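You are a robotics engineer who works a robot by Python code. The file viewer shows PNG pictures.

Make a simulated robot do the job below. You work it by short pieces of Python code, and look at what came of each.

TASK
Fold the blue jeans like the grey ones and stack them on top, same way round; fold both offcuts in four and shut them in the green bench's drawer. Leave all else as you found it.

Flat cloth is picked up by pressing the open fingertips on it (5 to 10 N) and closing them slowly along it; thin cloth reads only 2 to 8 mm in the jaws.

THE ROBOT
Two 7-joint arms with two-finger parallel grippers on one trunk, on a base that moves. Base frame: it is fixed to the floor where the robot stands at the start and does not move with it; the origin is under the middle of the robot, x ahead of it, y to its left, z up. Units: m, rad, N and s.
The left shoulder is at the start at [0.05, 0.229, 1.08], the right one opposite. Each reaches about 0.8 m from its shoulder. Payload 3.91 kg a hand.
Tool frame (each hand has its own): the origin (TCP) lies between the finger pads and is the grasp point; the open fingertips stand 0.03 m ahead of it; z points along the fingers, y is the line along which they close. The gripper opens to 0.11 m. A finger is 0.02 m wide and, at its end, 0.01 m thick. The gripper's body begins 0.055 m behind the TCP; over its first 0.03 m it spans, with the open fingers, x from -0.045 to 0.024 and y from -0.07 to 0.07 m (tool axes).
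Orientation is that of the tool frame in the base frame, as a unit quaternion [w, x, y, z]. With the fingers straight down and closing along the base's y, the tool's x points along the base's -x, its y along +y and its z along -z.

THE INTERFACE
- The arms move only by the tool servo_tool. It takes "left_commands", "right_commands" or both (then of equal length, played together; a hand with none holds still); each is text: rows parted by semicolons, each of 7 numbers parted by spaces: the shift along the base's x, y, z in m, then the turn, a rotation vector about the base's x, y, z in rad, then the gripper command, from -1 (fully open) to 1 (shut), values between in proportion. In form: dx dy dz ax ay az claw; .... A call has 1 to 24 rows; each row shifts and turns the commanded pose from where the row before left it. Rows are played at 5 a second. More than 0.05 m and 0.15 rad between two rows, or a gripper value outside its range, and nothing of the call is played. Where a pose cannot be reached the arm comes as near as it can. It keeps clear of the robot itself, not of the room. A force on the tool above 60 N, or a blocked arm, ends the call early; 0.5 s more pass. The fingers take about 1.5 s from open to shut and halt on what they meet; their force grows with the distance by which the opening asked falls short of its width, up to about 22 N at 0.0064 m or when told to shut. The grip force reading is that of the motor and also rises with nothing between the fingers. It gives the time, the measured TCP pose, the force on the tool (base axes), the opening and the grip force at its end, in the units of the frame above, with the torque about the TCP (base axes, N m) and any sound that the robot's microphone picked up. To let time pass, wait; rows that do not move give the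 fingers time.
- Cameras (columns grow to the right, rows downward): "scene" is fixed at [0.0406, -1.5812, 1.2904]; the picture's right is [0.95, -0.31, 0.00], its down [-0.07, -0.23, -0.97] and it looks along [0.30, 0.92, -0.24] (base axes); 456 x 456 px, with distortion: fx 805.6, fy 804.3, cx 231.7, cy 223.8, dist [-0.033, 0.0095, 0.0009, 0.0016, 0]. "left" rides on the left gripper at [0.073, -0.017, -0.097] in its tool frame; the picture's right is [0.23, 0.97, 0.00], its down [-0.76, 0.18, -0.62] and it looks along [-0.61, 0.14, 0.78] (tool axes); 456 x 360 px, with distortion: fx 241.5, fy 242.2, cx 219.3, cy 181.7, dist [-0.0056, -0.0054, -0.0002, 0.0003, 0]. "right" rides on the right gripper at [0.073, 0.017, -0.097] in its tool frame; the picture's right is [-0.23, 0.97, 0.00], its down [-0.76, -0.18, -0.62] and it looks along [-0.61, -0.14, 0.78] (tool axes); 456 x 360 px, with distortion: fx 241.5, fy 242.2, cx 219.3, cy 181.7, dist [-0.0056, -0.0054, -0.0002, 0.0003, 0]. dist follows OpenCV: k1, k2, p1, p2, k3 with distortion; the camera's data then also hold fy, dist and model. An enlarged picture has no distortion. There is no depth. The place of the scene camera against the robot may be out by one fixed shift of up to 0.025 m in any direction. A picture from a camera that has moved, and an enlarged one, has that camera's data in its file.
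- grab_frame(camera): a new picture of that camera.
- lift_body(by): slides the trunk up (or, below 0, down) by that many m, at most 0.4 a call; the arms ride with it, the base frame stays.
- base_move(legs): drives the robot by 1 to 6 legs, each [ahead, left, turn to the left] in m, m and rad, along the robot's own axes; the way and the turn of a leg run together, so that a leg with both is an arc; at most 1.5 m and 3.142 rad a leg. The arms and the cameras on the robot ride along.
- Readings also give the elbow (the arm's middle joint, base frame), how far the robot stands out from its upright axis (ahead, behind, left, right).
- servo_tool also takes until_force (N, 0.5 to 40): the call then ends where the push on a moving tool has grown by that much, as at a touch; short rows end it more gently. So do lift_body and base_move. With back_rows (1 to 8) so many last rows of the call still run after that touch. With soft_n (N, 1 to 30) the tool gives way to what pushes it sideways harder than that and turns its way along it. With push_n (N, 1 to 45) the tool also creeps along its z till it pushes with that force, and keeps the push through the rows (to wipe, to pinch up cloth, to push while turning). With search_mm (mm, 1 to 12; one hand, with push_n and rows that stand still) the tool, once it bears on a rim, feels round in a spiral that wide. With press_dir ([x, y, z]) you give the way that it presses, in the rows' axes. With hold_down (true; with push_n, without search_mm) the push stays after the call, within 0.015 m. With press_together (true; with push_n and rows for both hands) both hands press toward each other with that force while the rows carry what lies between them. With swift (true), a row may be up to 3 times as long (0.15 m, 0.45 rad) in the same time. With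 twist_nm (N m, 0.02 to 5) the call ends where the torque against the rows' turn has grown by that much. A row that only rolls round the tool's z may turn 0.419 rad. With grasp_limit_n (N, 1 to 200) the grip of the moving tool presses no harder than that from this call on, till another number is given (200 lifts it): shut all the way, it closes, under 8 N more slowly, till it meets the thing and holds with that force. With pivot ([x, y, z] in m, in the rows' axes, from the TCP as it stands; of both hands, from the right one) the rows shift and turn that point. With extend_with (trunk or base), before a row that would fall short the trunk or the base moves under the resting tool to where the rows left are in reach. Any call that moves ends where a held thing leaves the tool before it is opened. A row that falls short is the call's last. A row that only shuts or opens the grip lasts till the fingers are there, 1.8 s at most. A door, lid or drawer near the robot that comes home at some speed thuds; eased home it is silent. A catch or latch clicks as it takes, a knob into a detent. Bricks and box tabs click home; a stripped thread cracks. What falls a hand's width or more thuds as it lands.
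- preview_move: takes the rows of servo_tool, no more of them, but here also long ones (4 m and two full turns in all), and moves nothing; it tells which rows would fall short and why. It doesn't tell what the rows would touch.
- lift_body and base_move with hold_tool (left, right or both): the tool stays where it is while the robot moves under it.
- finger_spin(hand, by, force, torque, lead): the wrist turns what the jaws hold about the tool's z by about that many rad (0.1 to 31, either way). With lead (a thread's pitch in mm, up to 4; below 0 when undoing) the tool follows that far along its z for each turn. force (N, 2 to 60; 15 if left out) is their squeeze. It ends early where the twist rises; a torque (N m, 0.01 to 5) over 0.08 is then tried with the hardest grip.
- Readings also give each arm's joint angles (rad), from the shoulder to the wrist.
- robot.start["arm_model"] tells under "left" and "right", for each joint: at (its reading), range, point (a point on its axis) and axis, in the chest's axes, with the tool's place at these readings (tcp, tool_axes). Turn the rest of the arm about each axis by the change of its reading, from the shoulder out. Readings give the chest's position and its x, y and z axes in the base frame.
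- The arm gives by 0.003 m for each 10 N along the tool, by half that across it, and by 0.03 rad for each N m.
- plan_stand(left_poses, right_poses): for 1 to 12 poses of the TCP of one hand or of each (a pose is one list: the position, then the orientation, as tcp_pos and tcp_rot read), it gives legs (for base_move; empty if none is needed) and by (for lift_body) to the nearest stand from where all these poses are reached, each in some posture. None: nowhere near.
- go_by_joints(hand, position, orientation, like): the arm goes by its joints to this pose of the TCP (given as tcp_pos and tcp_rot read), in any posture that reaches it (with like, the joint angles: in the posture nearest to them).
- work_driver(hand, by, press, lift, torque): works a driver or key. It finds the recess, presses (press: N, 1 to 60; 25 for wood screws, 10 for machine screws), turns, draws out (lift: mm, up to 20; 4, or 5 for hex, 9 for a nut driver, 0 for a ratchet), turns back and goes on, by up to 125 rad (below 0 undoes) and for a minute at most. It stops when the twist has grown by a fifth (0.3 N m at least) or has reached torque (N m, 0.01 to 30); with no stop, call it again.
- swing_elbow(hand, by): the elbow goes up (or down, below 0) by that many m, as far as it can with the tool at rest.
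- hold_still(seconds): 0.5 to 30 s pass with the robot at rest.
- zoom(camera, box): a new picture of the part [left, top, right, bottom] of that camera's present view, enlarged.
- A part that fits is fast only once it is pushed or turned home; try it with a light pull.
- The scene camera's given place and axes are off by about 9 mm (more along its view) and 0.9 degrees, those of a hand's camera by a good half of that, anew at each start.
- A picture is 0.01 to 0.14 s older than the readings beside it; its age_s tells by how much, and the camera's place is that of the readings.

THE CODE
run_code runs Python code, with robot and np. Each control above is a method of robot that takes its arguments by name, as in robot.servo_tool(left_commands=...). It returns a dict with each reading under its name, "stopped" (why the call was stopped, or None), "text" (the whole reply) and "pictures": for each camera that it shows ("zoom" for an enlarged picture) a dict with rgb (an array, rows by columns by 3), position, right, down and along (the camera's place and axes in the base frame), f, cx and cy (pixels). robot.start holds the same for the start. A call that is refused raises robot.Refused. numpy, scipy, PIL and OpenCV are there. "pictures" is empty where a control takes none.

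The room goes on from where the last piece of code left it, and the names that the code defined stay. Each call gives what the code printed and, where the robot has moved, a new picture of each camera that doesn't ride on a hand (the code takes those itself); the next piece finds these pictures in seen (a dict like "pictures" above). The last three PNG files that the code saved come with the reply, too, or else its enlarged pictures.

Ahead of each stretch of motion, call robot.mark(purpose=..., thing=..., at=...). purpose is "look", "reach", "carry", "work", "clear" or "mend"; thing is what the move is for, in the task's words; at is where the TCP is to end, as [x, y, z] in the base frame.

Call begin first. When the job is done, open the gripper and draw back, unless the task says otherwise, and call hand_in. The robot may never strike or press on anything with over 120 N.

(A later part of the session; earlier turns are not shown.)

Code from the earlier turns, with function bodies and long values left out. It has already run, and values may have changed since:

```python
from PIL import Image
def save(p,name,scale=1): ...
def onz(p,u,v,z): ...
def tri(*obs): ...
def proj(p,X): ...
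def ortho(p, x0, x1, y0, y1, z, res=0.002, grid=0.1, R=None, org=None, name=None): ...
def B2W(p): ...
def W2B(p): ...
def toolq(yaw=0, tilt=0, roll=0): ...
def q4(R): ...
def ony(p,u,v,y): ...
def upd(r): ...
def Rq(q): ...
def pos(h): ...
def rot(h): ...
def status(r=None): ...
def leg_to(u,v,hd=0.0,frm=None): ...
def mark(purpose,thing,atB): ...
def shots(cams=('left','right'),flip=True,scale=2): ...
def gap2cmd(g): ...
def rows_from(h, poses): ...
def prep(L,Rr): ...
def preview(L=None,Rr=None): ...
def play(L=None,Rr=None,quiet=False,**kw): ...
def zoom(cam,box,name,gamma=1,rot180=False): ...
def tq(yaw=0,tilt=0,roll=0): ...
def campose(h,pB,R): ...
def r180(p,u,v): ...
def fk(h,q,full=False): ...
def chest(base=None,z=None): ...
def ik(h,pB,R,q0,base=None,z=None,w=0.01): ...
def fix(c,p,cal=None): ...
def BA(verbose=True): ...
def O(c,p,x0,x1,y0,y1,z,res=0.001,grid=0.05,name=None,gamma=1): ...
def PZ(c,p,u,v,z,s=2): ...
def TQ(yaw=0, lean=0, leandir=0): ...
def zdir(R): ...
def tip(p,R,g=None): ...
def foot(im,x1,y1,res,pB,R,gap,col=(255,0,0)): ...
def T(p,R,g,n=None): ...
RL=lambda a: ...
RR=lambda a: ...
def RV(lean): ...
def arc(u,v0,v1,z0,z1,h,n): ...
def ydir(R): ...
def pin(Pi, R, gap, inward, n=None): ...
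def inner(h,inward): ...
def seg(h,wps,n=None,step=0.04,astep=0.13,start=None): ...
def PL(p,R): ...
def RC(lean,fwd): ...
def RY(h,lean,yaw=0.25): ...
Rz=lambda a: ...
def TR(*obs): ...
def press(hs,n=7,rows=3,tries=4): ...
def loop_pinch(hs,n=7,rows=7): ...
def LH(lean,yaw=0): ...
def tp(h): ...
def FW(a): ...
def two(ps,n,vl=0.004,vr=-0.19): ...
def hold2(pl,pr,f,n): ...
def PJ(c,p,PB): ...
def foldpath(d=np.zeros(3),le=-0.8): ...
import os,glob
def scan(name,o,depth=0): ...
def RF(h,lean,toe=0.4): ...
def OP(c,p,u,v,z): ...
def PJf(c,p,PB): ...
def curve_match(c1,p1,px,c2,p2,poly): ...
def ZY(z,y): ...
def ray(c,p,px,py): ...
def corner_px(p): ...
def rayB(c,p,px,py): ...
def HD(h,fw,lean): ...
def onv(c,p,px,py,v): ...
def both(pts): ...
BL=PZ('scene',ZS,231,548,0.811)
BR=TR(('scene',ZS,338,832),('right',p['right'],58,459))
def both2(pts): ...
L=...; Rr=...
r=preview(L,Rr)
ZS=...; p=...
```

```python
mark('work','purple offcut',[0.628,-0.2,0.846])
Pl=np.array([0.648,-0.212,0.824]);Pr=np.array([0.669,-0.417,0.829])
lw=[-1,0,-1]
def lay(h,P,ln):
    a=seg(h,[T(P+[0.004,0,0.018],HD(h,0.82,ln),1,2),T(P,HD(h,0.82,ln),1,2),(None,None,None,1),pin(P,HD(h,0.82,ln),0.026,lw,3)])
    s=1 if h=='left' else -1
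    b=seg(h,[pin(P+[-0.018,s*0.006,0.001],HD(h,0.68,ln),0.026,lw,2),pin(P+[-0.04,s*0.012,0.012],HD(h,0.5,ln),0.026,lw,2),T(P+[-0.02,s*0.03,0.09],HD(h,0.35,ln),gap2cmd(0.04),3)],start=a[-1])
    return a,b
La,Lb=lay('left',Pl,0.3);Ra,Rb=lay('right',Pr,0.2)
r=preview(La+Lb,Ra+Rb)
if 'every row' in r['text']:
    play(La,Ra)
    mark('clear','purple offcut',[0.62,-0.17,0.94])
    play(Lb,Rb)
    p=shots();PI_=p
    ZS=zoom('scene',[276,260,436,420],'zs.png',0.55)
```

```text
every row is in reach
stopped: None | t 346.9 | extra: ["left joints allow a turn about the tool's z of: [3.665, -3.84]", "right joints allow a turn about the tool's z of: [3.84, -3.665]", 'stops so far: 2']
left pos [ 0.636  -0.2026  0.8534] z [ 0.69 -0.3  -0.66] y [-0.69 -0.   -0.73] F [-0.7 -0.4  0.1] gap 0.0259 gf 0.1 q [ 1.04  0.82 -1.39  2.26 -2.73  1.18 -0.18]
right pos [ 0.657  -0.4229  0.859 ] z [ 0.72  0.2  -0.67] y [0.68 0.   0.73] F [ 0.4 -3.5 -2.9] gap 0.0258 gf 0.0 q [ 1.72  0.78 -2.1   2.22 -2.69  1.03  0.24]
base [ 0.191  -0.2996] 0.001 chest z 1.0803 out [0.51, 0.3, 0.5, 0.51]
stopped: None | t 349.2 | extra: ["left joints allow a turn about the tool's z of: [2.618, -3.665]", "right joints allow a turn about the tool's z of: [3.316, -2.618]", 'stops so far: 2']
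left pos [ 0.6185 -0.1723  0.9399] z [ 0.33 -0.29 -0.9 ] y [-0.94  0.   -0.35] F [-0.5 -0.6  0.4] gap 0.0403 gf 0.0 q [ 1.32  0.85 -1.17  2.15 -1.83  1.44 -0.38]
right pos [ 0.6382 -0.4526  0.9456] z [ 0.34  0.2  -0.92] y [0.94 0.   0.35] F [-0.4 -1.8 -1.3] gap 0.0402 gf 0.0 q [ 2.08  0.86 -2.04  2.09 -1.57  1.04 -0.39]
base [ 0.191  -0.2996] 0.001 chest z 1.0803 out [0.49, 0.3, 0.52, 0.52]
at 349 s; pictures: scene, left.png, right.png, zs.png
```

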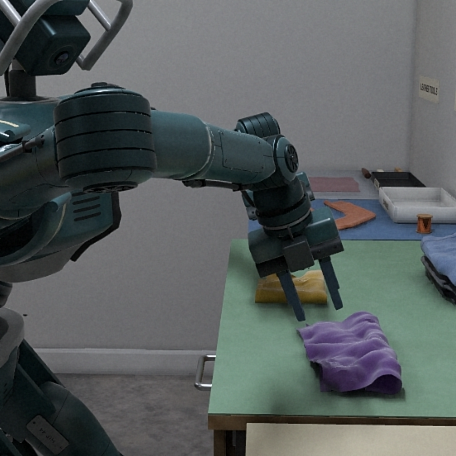

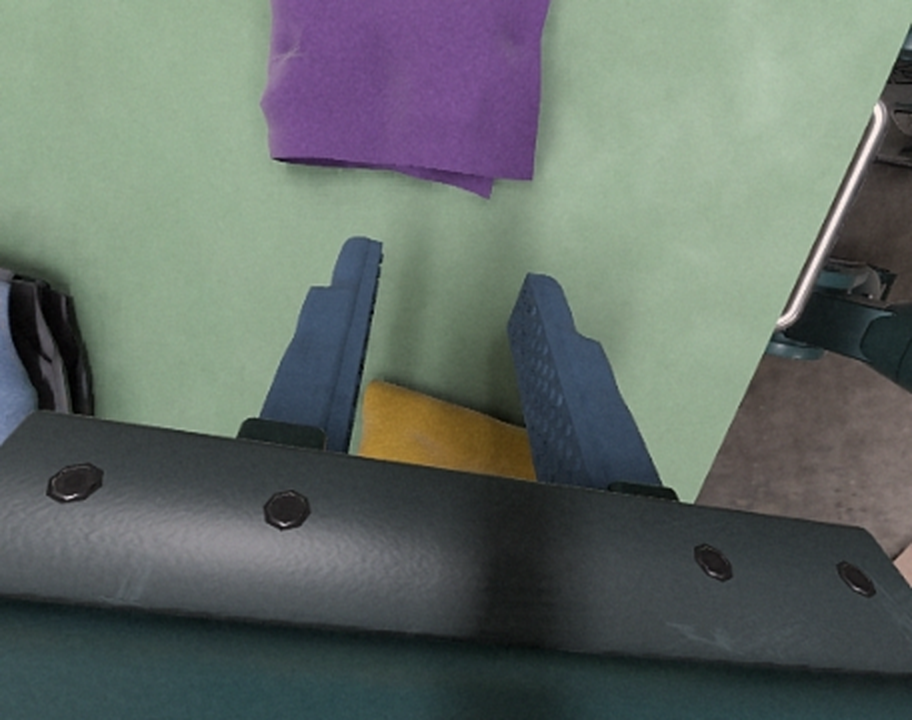

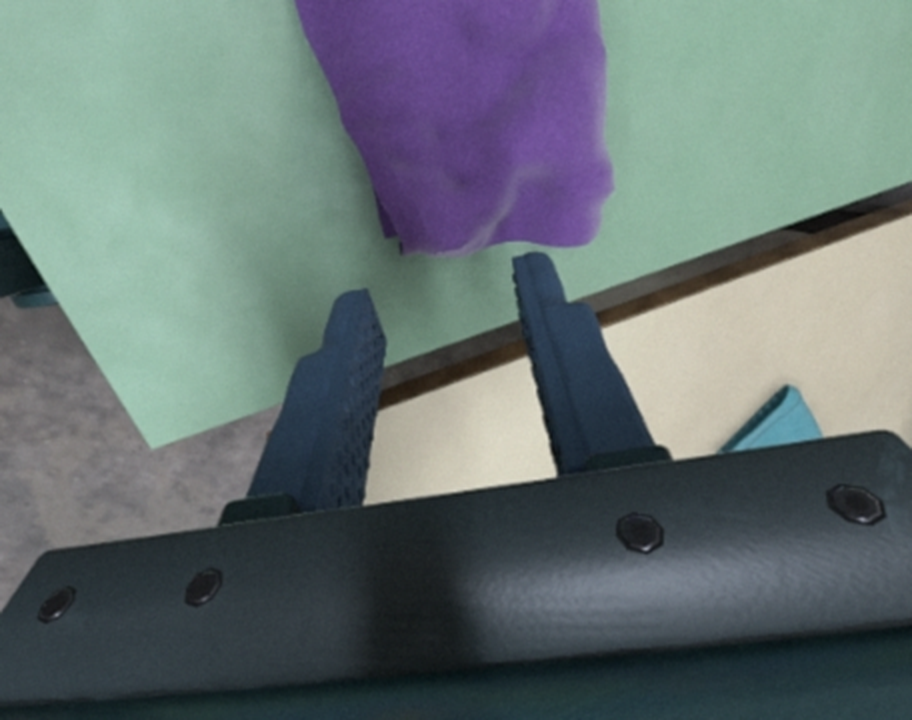

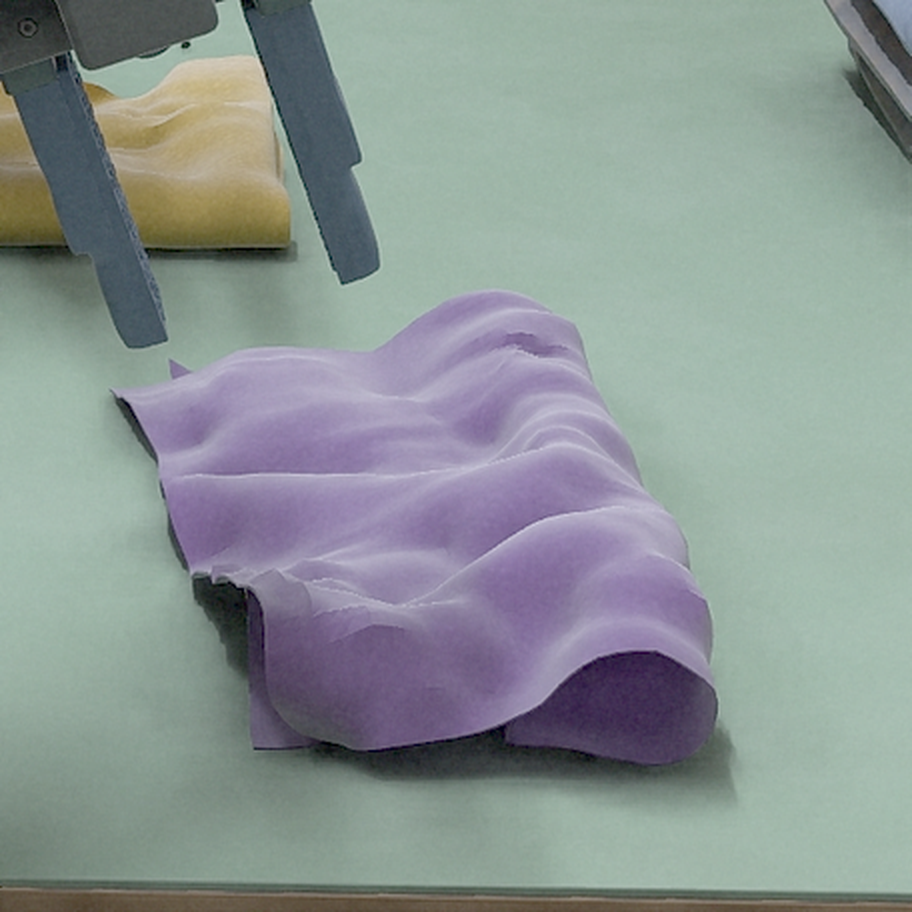

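```python
ZS2=zoom('scene',[310,345,410,405],'zs.png',0.45)
ZR=zoom('right',[170,60,320,150],'z2.png',0.55)
a=O('right',p['right'],0.58,0.82,-0.50,-0.16,0.82,res=0.0005,grid=0.02,name='o2.png',gamma=0.7)
b=O('left',p['left'],0.58,0.82,-0.50,-0.16,0.82,res=0.0005,grid=0.02,name='o1.png',gamma=0.7)
im=np.concatenate([np.array(Image.open('o1.png').convert('RGB')),np.array(Image.open('o2.png').convert('RGB'))],0);Image.fromarray(im).save('o3.png')
os.remove('o1.png');os.remove('o2.png')
```

```text
at 349 s; pictures: zs.png, z2.png, o3.png
```

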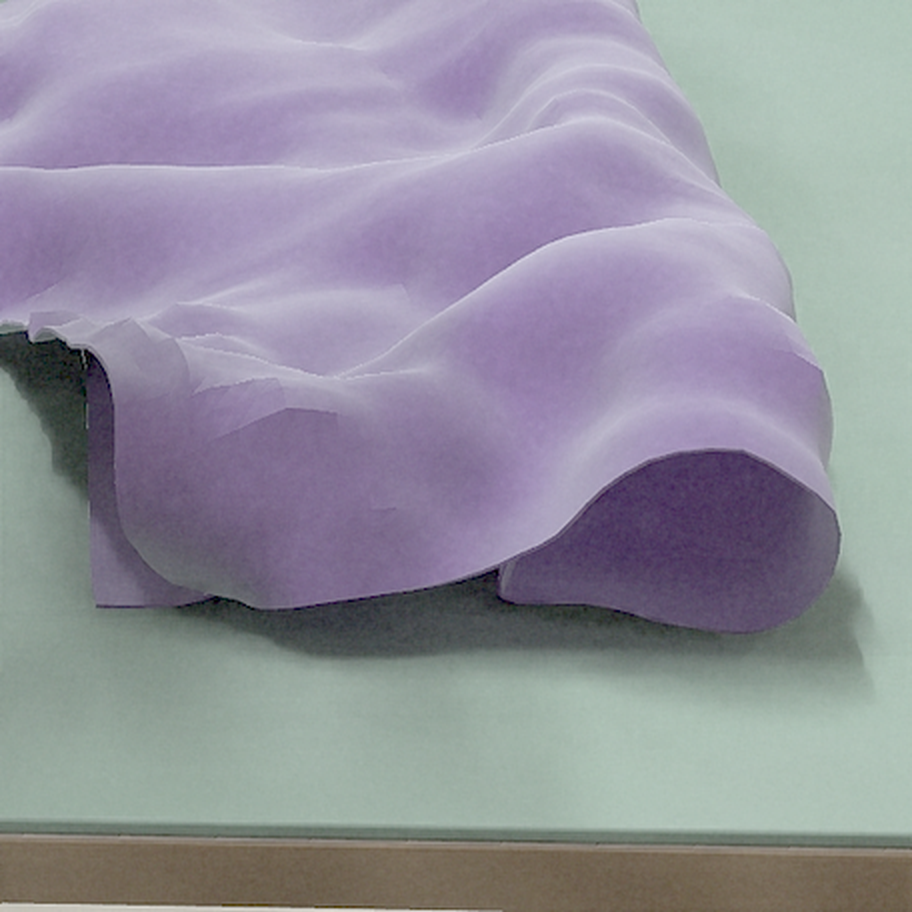

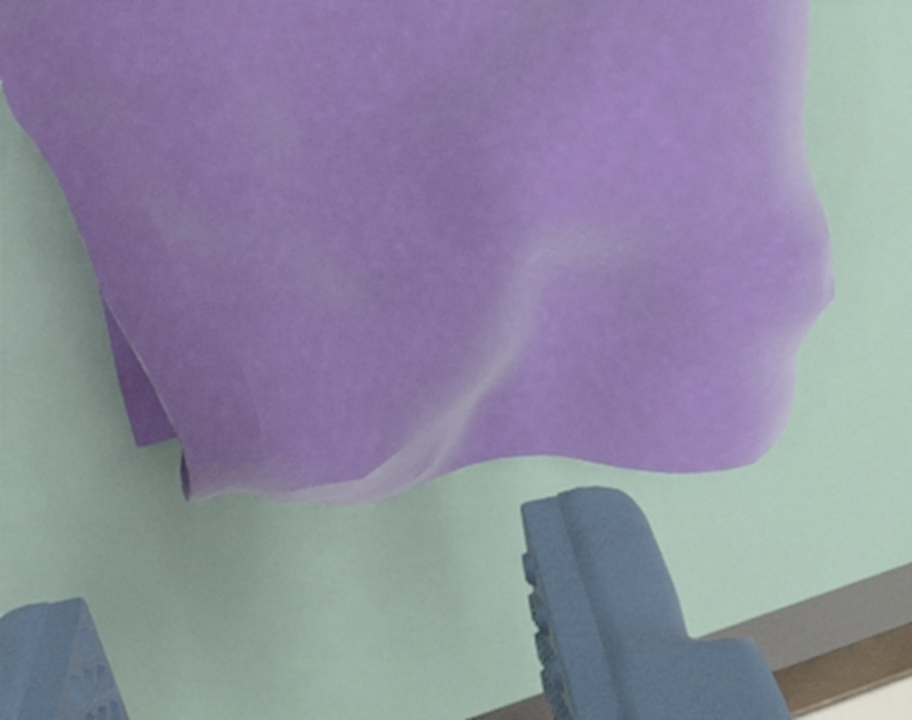

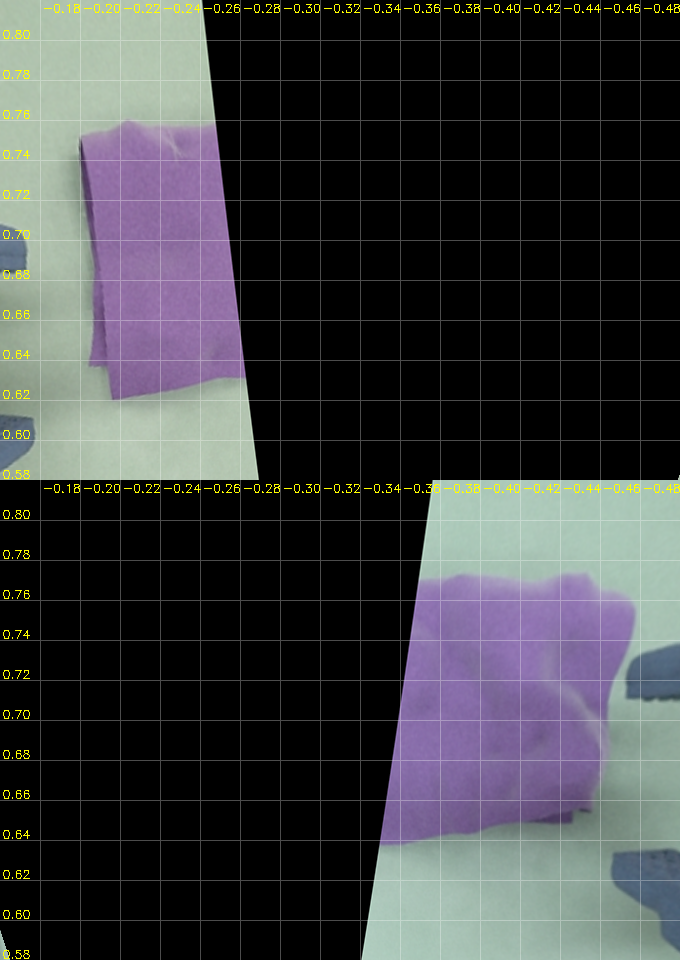

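```python
mark('reach','purple offcut',[0.69,-0.185,0.92])
r=upd(robot.base_move(legs=[leg_to(0.2,-0.17)]));status(r)
Rr=seg('right',[T([0.688,-0.205,0.895],RV(-0.3),gap2cmd(0.04),13)])
L=seg('left',[T([0.66,0.07,0.94],LH(1.15,0.1),gap2cmd(0.04),9)])
r=preview(L,Rr)
if 'every row' in r['text']:
    play(L,Rr)
    p=shots();PJ_=p
```

```text
stopped: None | t 351.1 | extra: ['stops so far: 2']
left pos [ 0.6272 -0.044   0.9398] z [ 0.33 -0.29 -0.9 ] y [-0.94  0.01 -0.35] F [-0.7 -0.2  0.2] gap 0.0403 gf 0.0 q [ 1.32  0.84 -1.17  2.15 -1.83  1.44 -0.38]
right pos [ 0.6462 -0.3237  0.9456] z [ 0.34  0.2  -0.92] y [0.94 0.   0.35] F [-0.2 -1.6 -0.9] gap 0.0402 gf 0.1 q [ 2.08  0.86 -2.04  2.09 -1.57  1.04 -0.39]
base [ 0.1968 -0.1623] 0.003 chest z 1.0803 out [0.49, 0.3, 0.52, 0.52]
every row is in reach
stopped: None | t 354.5 | extra: ["left joints allow a turn about the tool's z of: [1.92, -4.538]", "right joints allow a turn about the tool's z of: [5.236, -0.873]", 'stops so far: 2']
left pos [0.6571 0.0981 0.9528] z [ 0.09 -0.91 -0.41] y [-0.99 -0.1   0.  ] F [-0.3 -0.   0.2] gap 0.0403 gf 0.0 q [ 0.87  1.2  -0.83  1.62 -0.72  1.23 -1.31]
right pos [ 0.6886 -0.1954  0.9241] z [-0.   -0.3  -0.95] y [ 0.    0.95 -0.3 ] F [-0.3 -0.3 -1.1] gap 0.0402 gf 0.1 q [ 1.87  0.06 -1.94  1.28 -1.3   1.61 -2.01]
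base [ 0.1968 -0.162 ] 0.003 chest z 1.0808 out [0.54, 0.3, 0.58, 0.3]
at 355 s; pictures: scene, left.png, right.png
```

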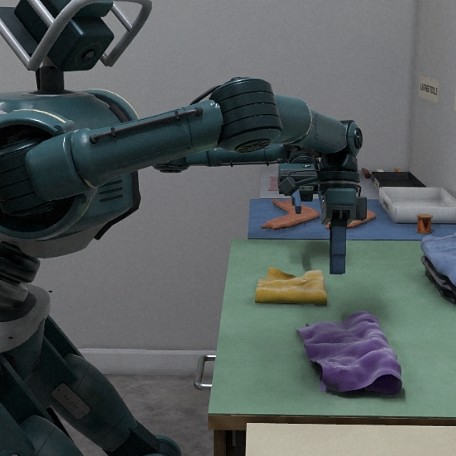

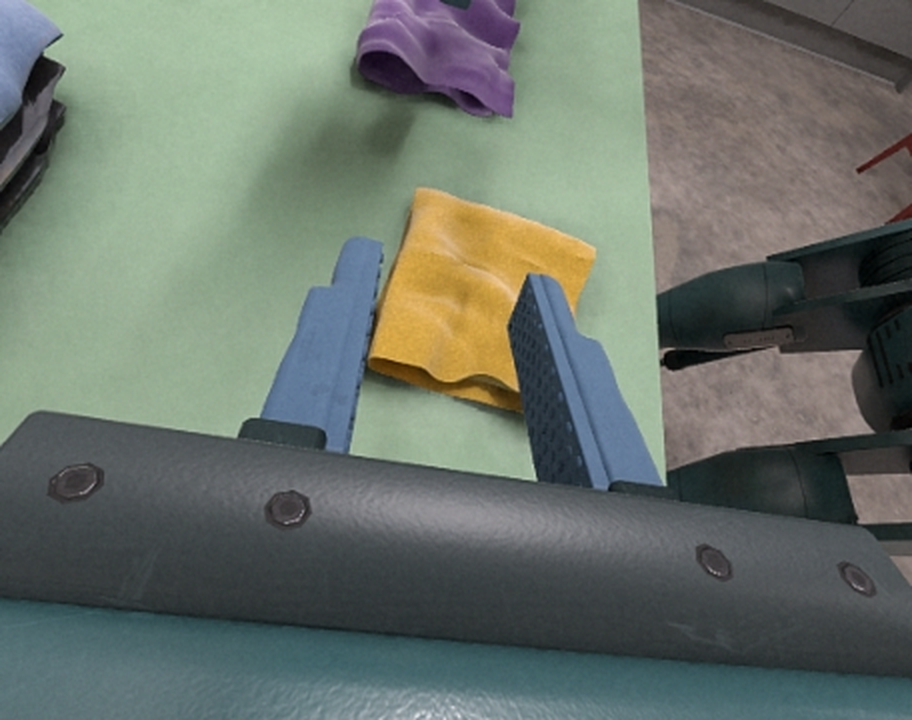

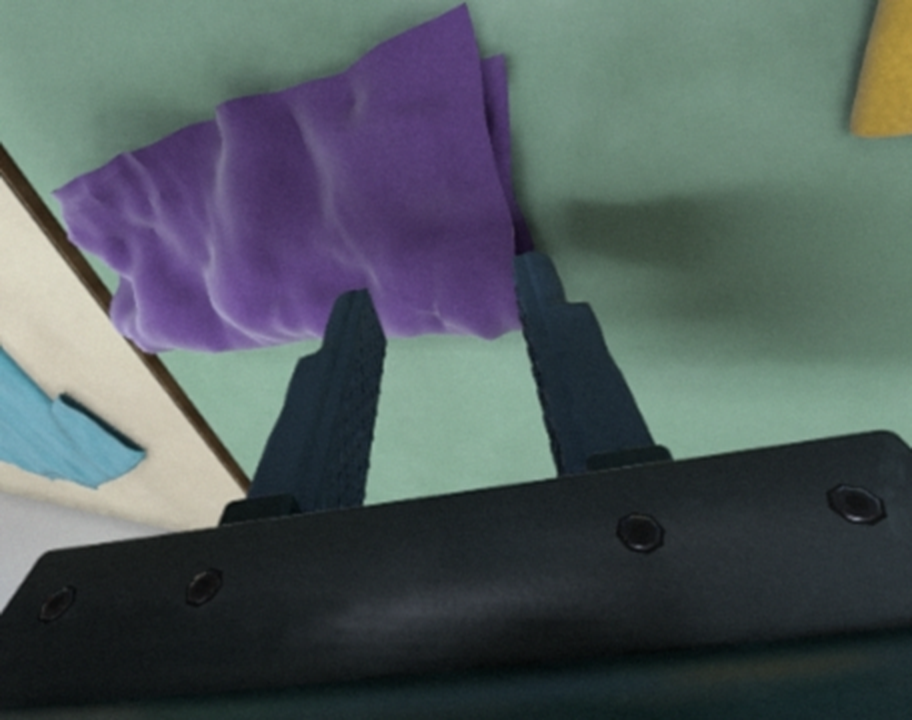

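```python
ZL=zoom('left',[172,5,266,75],'z1.png',0.5)
ZR=zoom('right',[190,0,330,170],'z2.png',0.55)
```

```text
at 355 s; pictures: z1.png, z2.png
```

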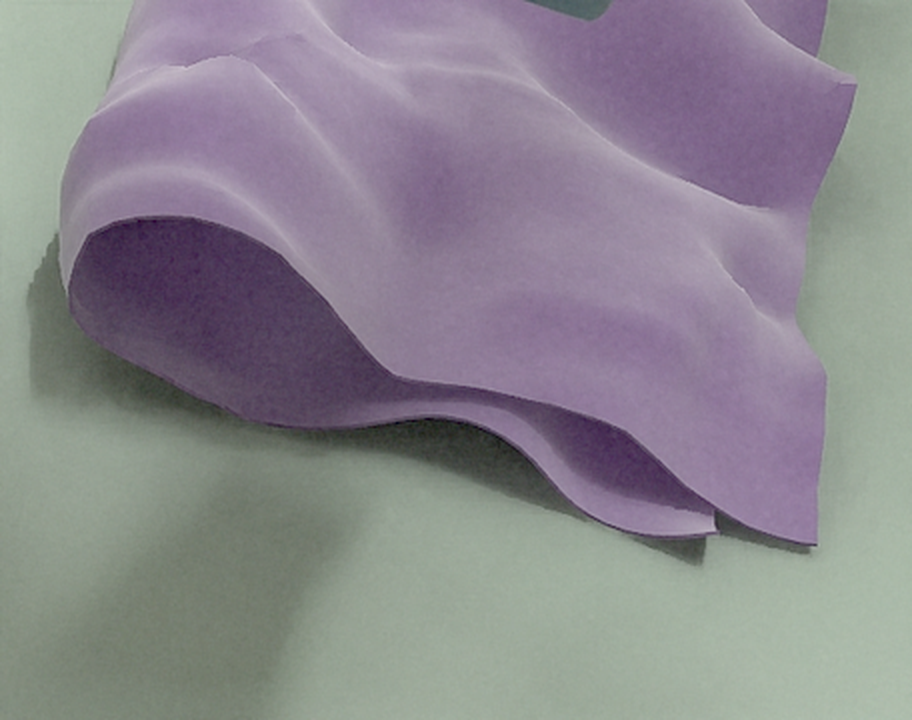

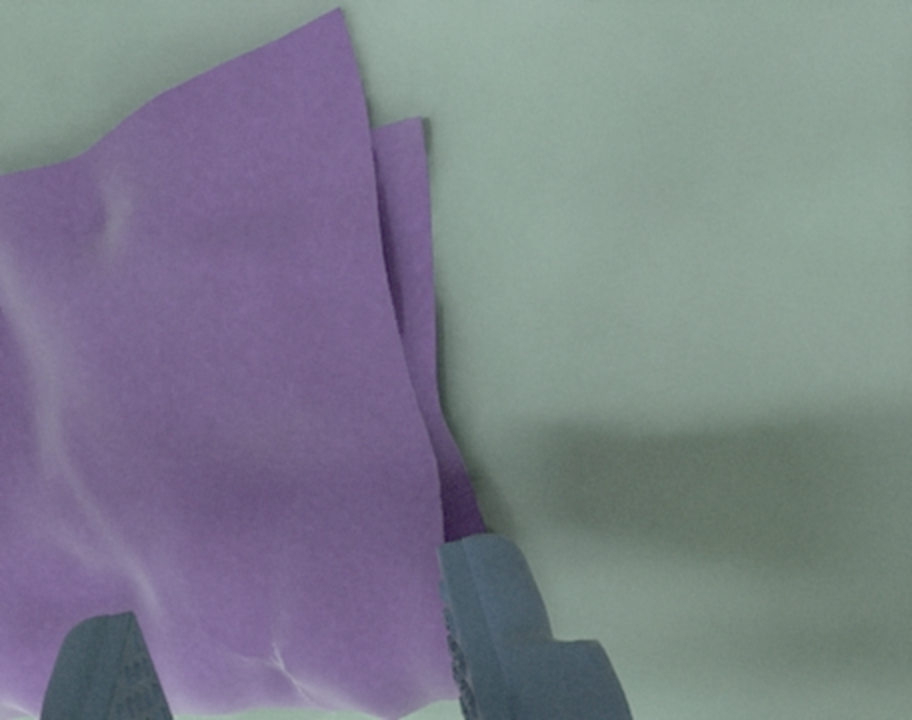

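```python
print('bc',TR(('left',ZL,717,533),('right',ZR,422,118)),PZ('right',ZR,422,118,0.808),PZ('left',ZL,717,533,0.808))
print('tc',TR(('left',ZL,817,546),('right',ZR,341,8)),PZ('right',ZR,341,8,0.805),PZ('left',ZL,817,546,0.805))
edgeR=[(422,118),(432,220),(437,320),(440,410),(462,465),(488,532)]
for px in [(560,493),(520,450),(470,421),(430,416),(380,425),(320,429)]:
    print(px,curve_match('left',ZL,px,'right',ZR,edgeR),onv('left',ZL,*px,-0.203))
print(PJ('right',ZR,inner('right',[0,1,0])+[-0.01,0,0]),(440,545))
```

```text
bc (array([ 0.642 , -0.197 ,  0.8129]), [0.001, 0.001]) [ 0.6436 -0.1983  0.808 ] [ 0.6405 -0.2038  0.808 ]
tc (array([ 0.6245, -0.2095,  0.8076]), [0.0012, 0.0012]) [ 0.6257 -0.2104  0.805 ] [ 0.6229 -0.213   0.805 ]
(560, 493) (array([ 0.6675, -0.199 ,  0.8095]), 0.0, array([434., 268.])) [ 0.6674 -0.203   0.8068]
(520, 450) (array([ 0.6754, -0.1986,  0.8148]), 0.0001, array([437., 320.])) [ 0.6756 -0.203   0.8119]
(470, 421) (array([ 0.6844, -0.1991,  0.8166]), 0.0, array([439., 373.])) [ 0.6845 -0.203   0.814 ]
(430, 416) (array([ 0.691 , -0.2001,  0.8147]), 0.0001, array([440., 404.])) [ 0.6911 -0.203   0.8127]
(380, 425) (array([ 0.6984, -0.2001,  0.8105]), 0.0001, array([448., 431.])) [ 0.6988 -0.203   0.8085]
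(320, 429) (array([ 0.7078, -0.1987,  0.8075]), 0.0001, array([463., 467.])) [ 0.7083 -0.203   0.8046]
[432. 517.] (440, 545)
at 355 s; pictures: none, as the robot has not moved
```

```python
mark('reach','purple offcut',[0.681,-0.21,0.838])
ow=[0,1,0];ii=[0,-1,0]
Rr=seg('right',[pin([0.681,-0.186,0.83],RV(-0.48),0.04,ow,3),pin([0.681,-0.189,0.8085],RV(-0.5),0.04,ow,2),pin([0.681,-0.204,0.8080],RV(-0.5),0.034,ow,3),pin([0.681,-0.207,0.8058],RV(-0.24),0.024,ow,3)])
r=preview(None,Rr)
if 'every row' in r['text']:
    play(None,Rr)
    print(inner('right',ow),inner('right',ii))
    ZL=zoom('left',[172,5,266,75],'z1.png',0.5)
    ZR=zoom('right',[150,80,300,230],'z2.png',0.55)
```

```text
every row is in reach
stopped: None | t 357.2 | extra: ["right joints allow a turn about the tool's z of: [5.061, -1.047]", 'stops so far: 2']
left pos [0.6571 0.0984 0.9526] z [ 0.09 -0.91 -0.41] y [-0.99 -0.1   0.  ] F [-0.3 -0.1  0.1] gap 0.0403 gf 0.0 q [ 0.87  1.2  -0.83  1.62 -0.72  1.23 -1.31]
right pos [ 0.6812 -0.2118  0.838 ] z [-0.   -0.23 -0.97] y [-0.    0.97 -0.23] F [-0.3 -0.3 -1.2] gap 0.0242 gf 0.1 q [ 1.75  0.13 -2.02  1.38 -1.39  1.41 -1.96]
base [ 0.1968 -0.162 ] 0.003 chest z 1.0803 out [0.53, 0.3, 0.58, 0.32]
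[ 0.6811 -0.207   0.806 ] [ 0.6813 -0.2306  0.8117]
at 357 s; pictures: scene, z1.png, z2.png
```

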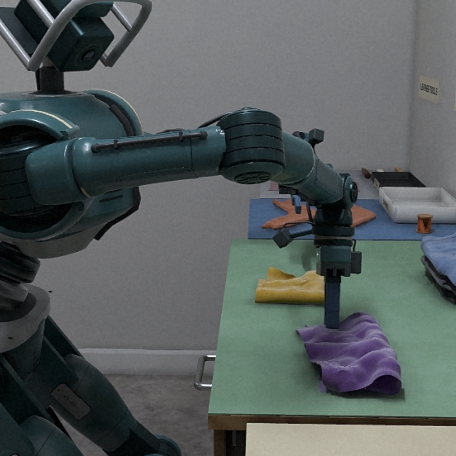

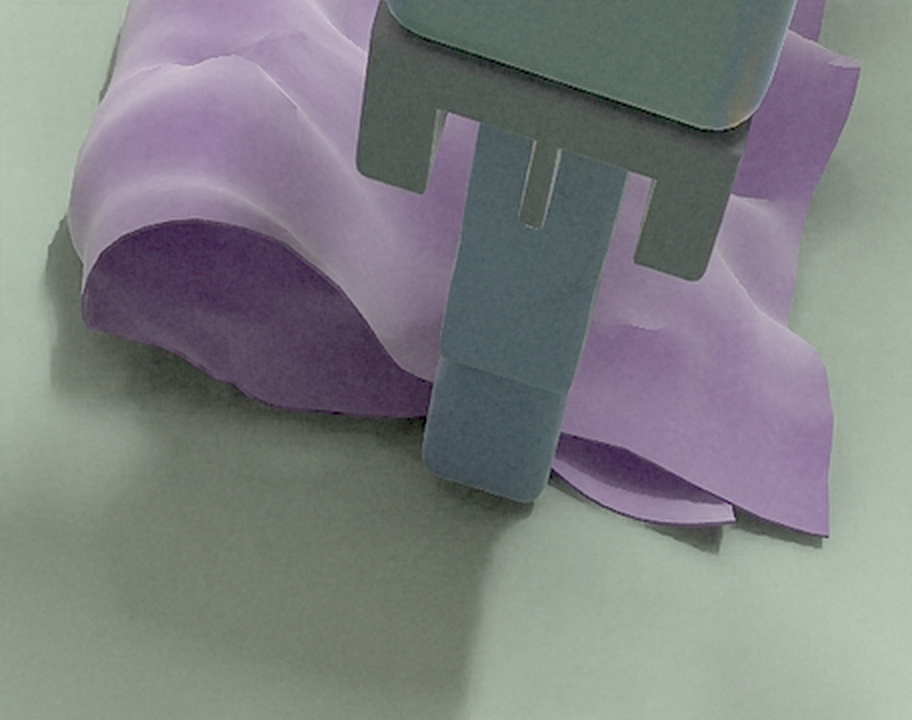

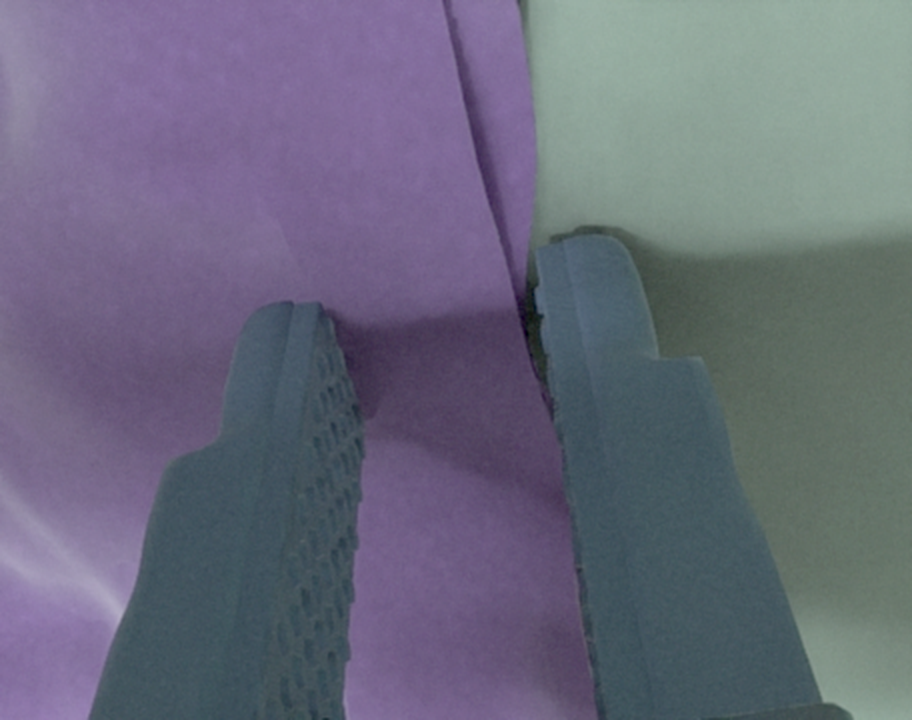

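```python
mark('work','purple offcut',[0.681,-0.212,0.836])
Rr=seg('right',[pin([0.681,-0.229,0.8095],RV(-0.24),0.017,ii,2),pin([0.681,-0.227,0.8095],RV(-0.35),0.010,ii,2),pin([0.681,-0.226,0.8100],RV(-0.5),0.0,ii,3),(None,None,1,1)])
play(None,Rr)
ZL=zoom('left',[172,5,266,75],'z1.png',0.5)
ZR=zoom('right',[150,80,300,230],'z2.png',0.55)
```

```text
stopped: None | t 358.9 | extra: ["right joints allow a turn about the tool's z of: [5.061, -1.047]", 'stops so far: 2']
left pos [0.6571 0.0981 0.9528] z [ 0.09 -0.91 -0.41] y [-0.99 -0.1   0.  ] F [-0.2 -0.2  0.2] gap 0.0403 gf 0.1 q [ 0.87  1.2  -0.83  1.62 -0.72  1.23 -1.31]
right pos [ 0.6807 -0.2112  0.8367] z [-0.   -0.48 -0.88] y [ 0.    0.88 -0.48] F [ 0.1 -0.4 -1.4] gap 0.0018 gf 11.1 q [ 1.74 -0.05 -2.1   1.23 -1.4   1.6  -1.95]
base [ 0.1968 -0.162 ] 0.003 chest z 1.0803 out [0.53, 0.3, 0.58, 0.3]
at 359 s; pictures: scene, z1.png, z2.png
```

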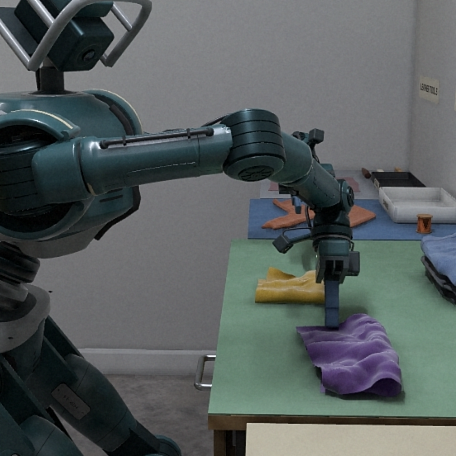

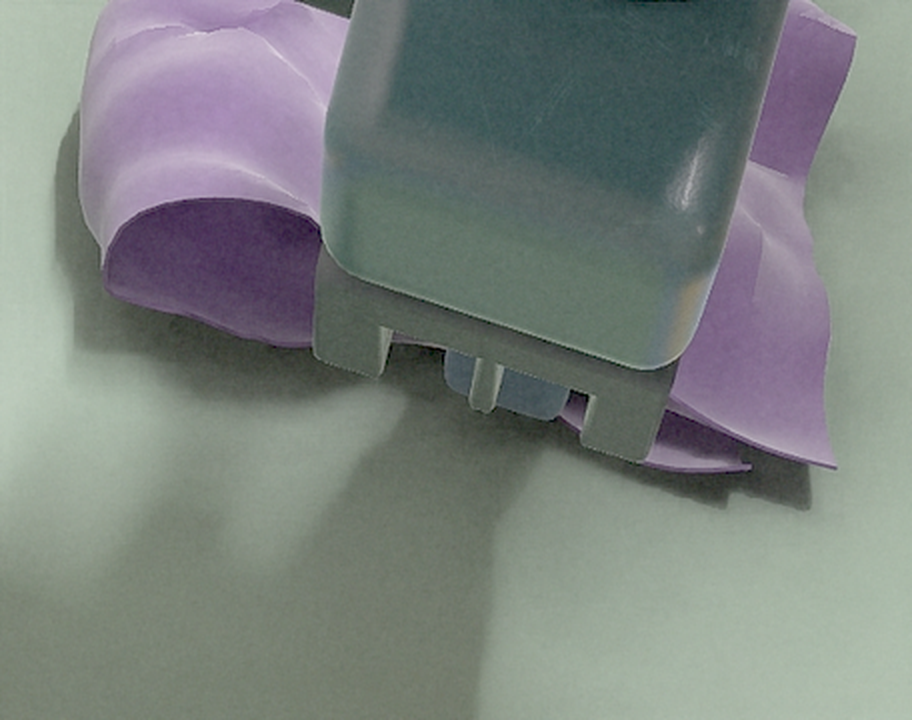

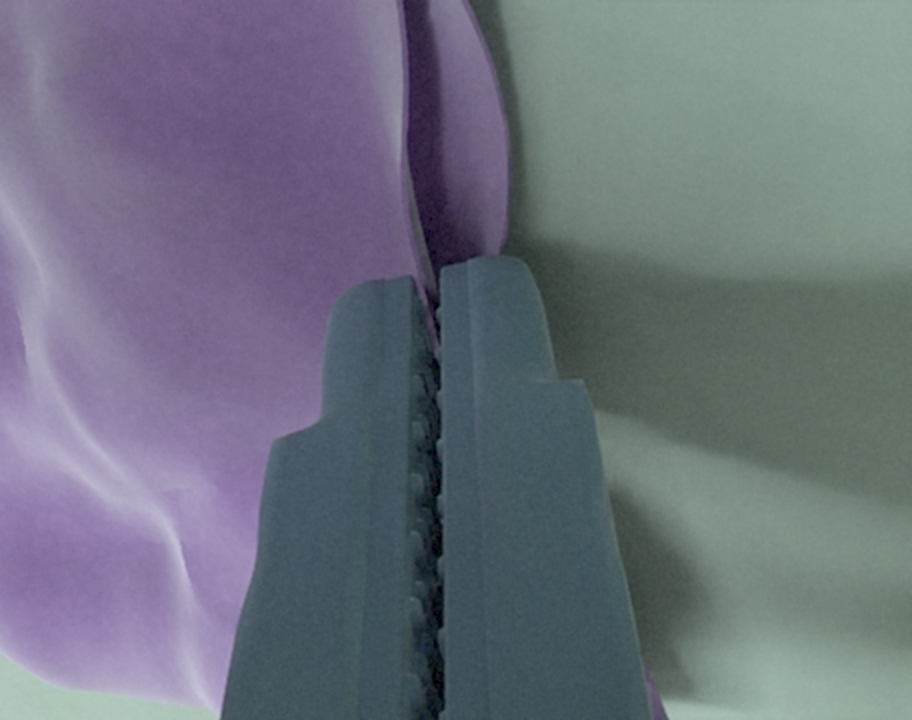

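```python
mark('work','purple offcut',[0.682,-0.228,0.88])
Rr=seg('right',[T([0.681,-0.228,0.83],RV(-0.5),1,2),T([0.682,-0.24,0.855],RV(-0.42),1,2)])
play(None,Rr)
ZL=zoom('left',[160,0,280,90],'z1.png',0.5)
ZR=zoom('right',[130,20,330,230],'z2.png',0.55)
```

```text
stopped: None | t 360.1 | extra: ["right joints allow a turn about the tool's z of: [5.061, -1.047]", 'stops so far: 2']
left pos [0.657  0.0981 0.9528] z [ 0.09 -0.91 -0.41] y [-0.99 -0.1   0.  ] F [-0.1 -0.   0.3] gap 0.0403 gf 0.0 q [ 0.87  1.2  -0.83  1.62 -0.72  1.23 -1.31]
right pos [ 0.682  -0.2273  0.8822] z [ 0.   -0.41 -0.91] y [-0.    0.91 -0.41] F [-0.1 -0.4 -1.4] gap 0.0018 gf 10.8 q [ 1.84  0.08 -2.04  1.35 -1.36  1.6  -1.97]
base [ 0.1968 -0.162 ] 0.003 chest z 1.0803 out [0.53, 0.3, 0.58, 0.3]
at 360 s; pictures: scene, z1.png, z2.png
```

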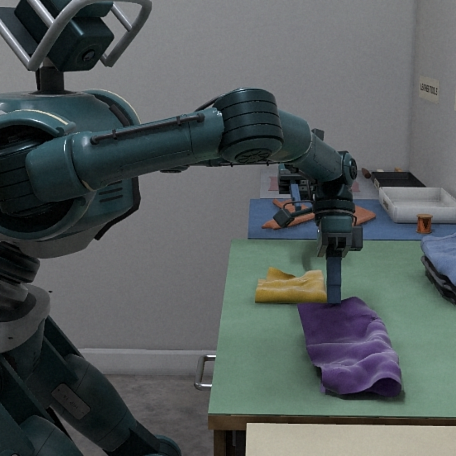

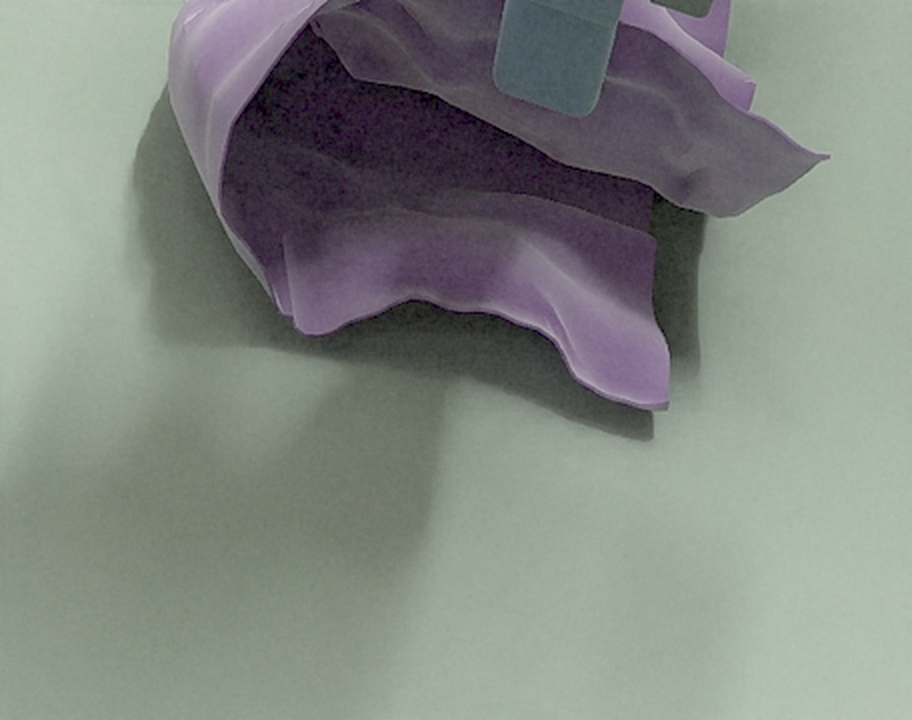

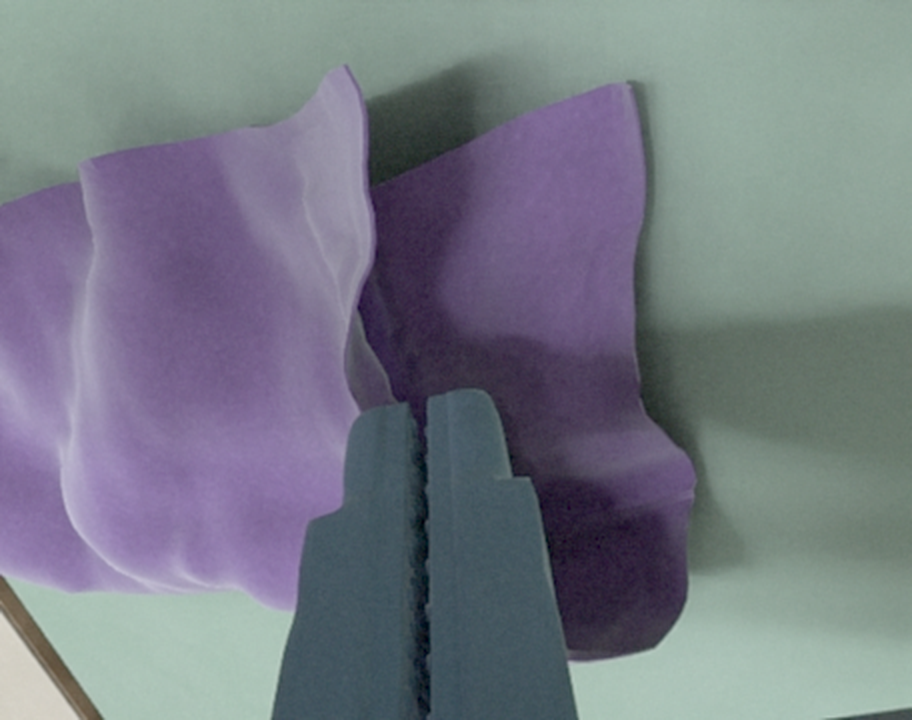

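```python
edgeR=[(632,85),(645,200),(635,270),(636,350),(640,410),(665,437),(692,462),(695,495)]
for px in [(668,405),(575,375),(550,335),(500,316),(455,310),(415,298),(370,314),(315,333)]:
    print(px,curve_match('left',ZL,px,'right',ZR,edgeR))
print(tp('right'))
```

```text
(668, 405) (array([ 0.6411, -0.2114,  0.8156]), 0.0006, array([632.,  85.]))
(575, 375) (array([ 0.6612, -0.2106,  0.8159]), 0.0, array([644., 210.]))
(550, 335) (array([ 0.6684, -0.2109,  0.8222]), 0.0, array([636., 265.]))
(500, 316) (array([ 0.6792, -0.2116,  0.8223]), 0.0001, array([636., 322.]))
(455, 310) (array([ 0.6887, -0.2123,  0.8202]), 0.0, array([637., 364.]))
(415, 298) (array([ 0.6972, -0.2124,  0.8199]), 0.0001, array([639., 402.]))
(370, 314) (array([ 0.7057, -0.211 ,  0.8145]), 0.0, array([654., 425.]))
(315, 333) (array([ 0.7157, -0.2058,  0.8102]), 0.0, array([685., 455.]))
[ 0.6821 -0.2395  0.8548]
at 360 s; pictures: none, as the robot has not moved
```

```python
mark('mend','purple offcut',[0.684,-0.215,0.85])
Rr=seg('right',[T([0.683,-0.229,0.834],RV(-0.6),1,2),pin([0.683,-0.227,0.833],RV(-0.6),0.022,ow,3),pin([0.683,-0.199,0.828],RV(-0.62),0.04,ow,3),pin([0.684,-0.197,0.8105],RV(-0.68),0.045,ow,2),pin([0.684,-0.2185,0.8095],RV(-0.7),0.042,ow,3)])
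r=preview(None,Rr)
if 'every row' in r['text']:
    play(None,Rr)
    print(inner('right',ow),inner('right',ii))
    ZL=zoom('left',[160,0,280,90],'z1.png',0.5)
    ZR=zoom('right',[150,80,300,230],'z2.png',0.55)
```

```text
every row is in reach
stopped: None | t 363.2 | extra: ["right joints allow a turn about the tool's z of: [5.061, -0.873]", 'stops so far: 2']
left pos [0.6571 0.0981 0.9528] z [ 0.09 -0.91 -0.41] y [-0.99 -0.1   0.  ] F [ 0.  -0.1  0.3] gap 0.0403 gf 0.0 q [ 0.87  1.2  -0.83  1.62 -0.72  1.23 -1.3 ]
right pos [ 0.6844 -0.2156  0.8457] z [-0.   -0.64 -0.77] y [ 0.    0.77 -0.64] F [ 0.1 -0.1 -1.9] gap 0.0429 gf 0.0 q [ 1.74 -0.17 -2.19  1.1  -1.39  1.74 -2.  ]
base [ 0.1968 -0.162 ] 0.003 chest z 1.0799 out [0.54, 0.3, 0.58, 0.3]
[ 0.6843 -0.2184  0.8089] [ 0.6843 -0.2513  0.8365]
at 363 s; pictures: scene, z1.png, z2.png
```

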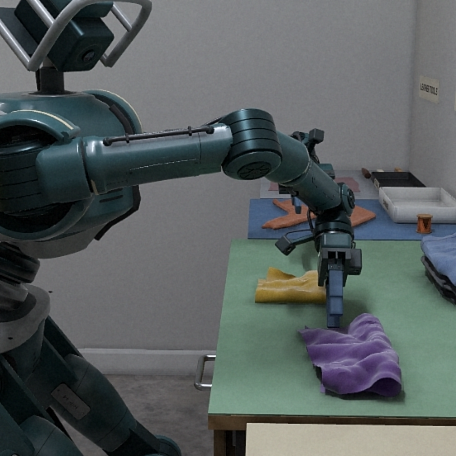

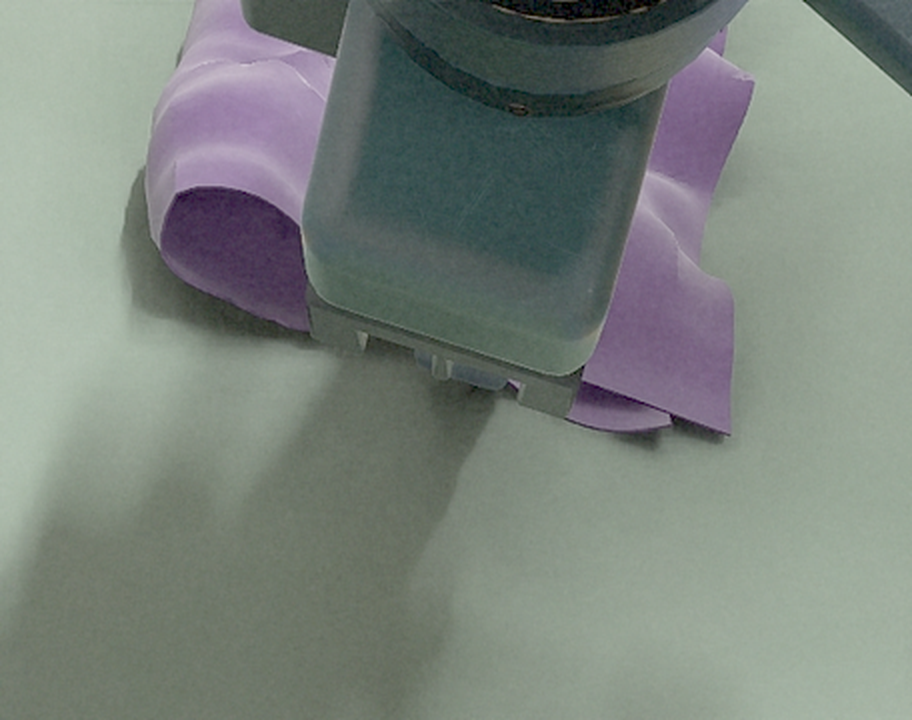

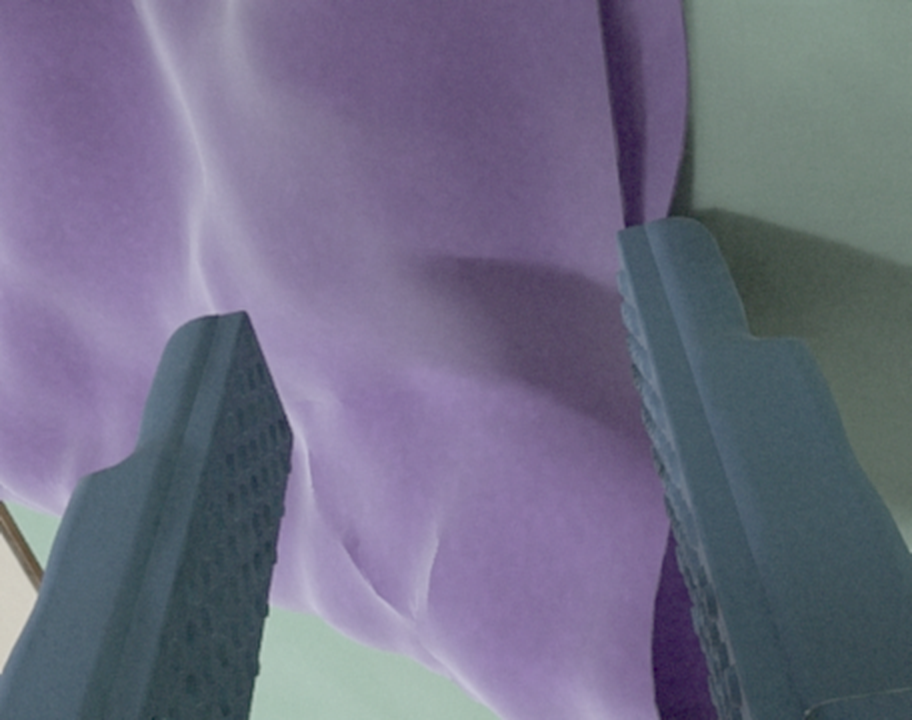

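```python
ZR=zoom('right',[235,90,295,150],'z2.png',0.45)
ZL2=zoom('left',[205,35,255,65],'z1.png',0.45)
ZS=zoom('scene',[290,290,390,360],'zs.png',0.5)
print(PZ('left',ZL,668,425,0.806),PZ('left',ZL,731,435,0.805),PZ('left',ZL,565,421,0.806))
```

```text
[ 0.6385 -0.2192  0.806 ] [ 0.6242 -0.2242  0.805 ] [ 0.6605 -0.2097  0.806 ]
at 363 s; pictures: z2.png, z1.png, zs.png
```

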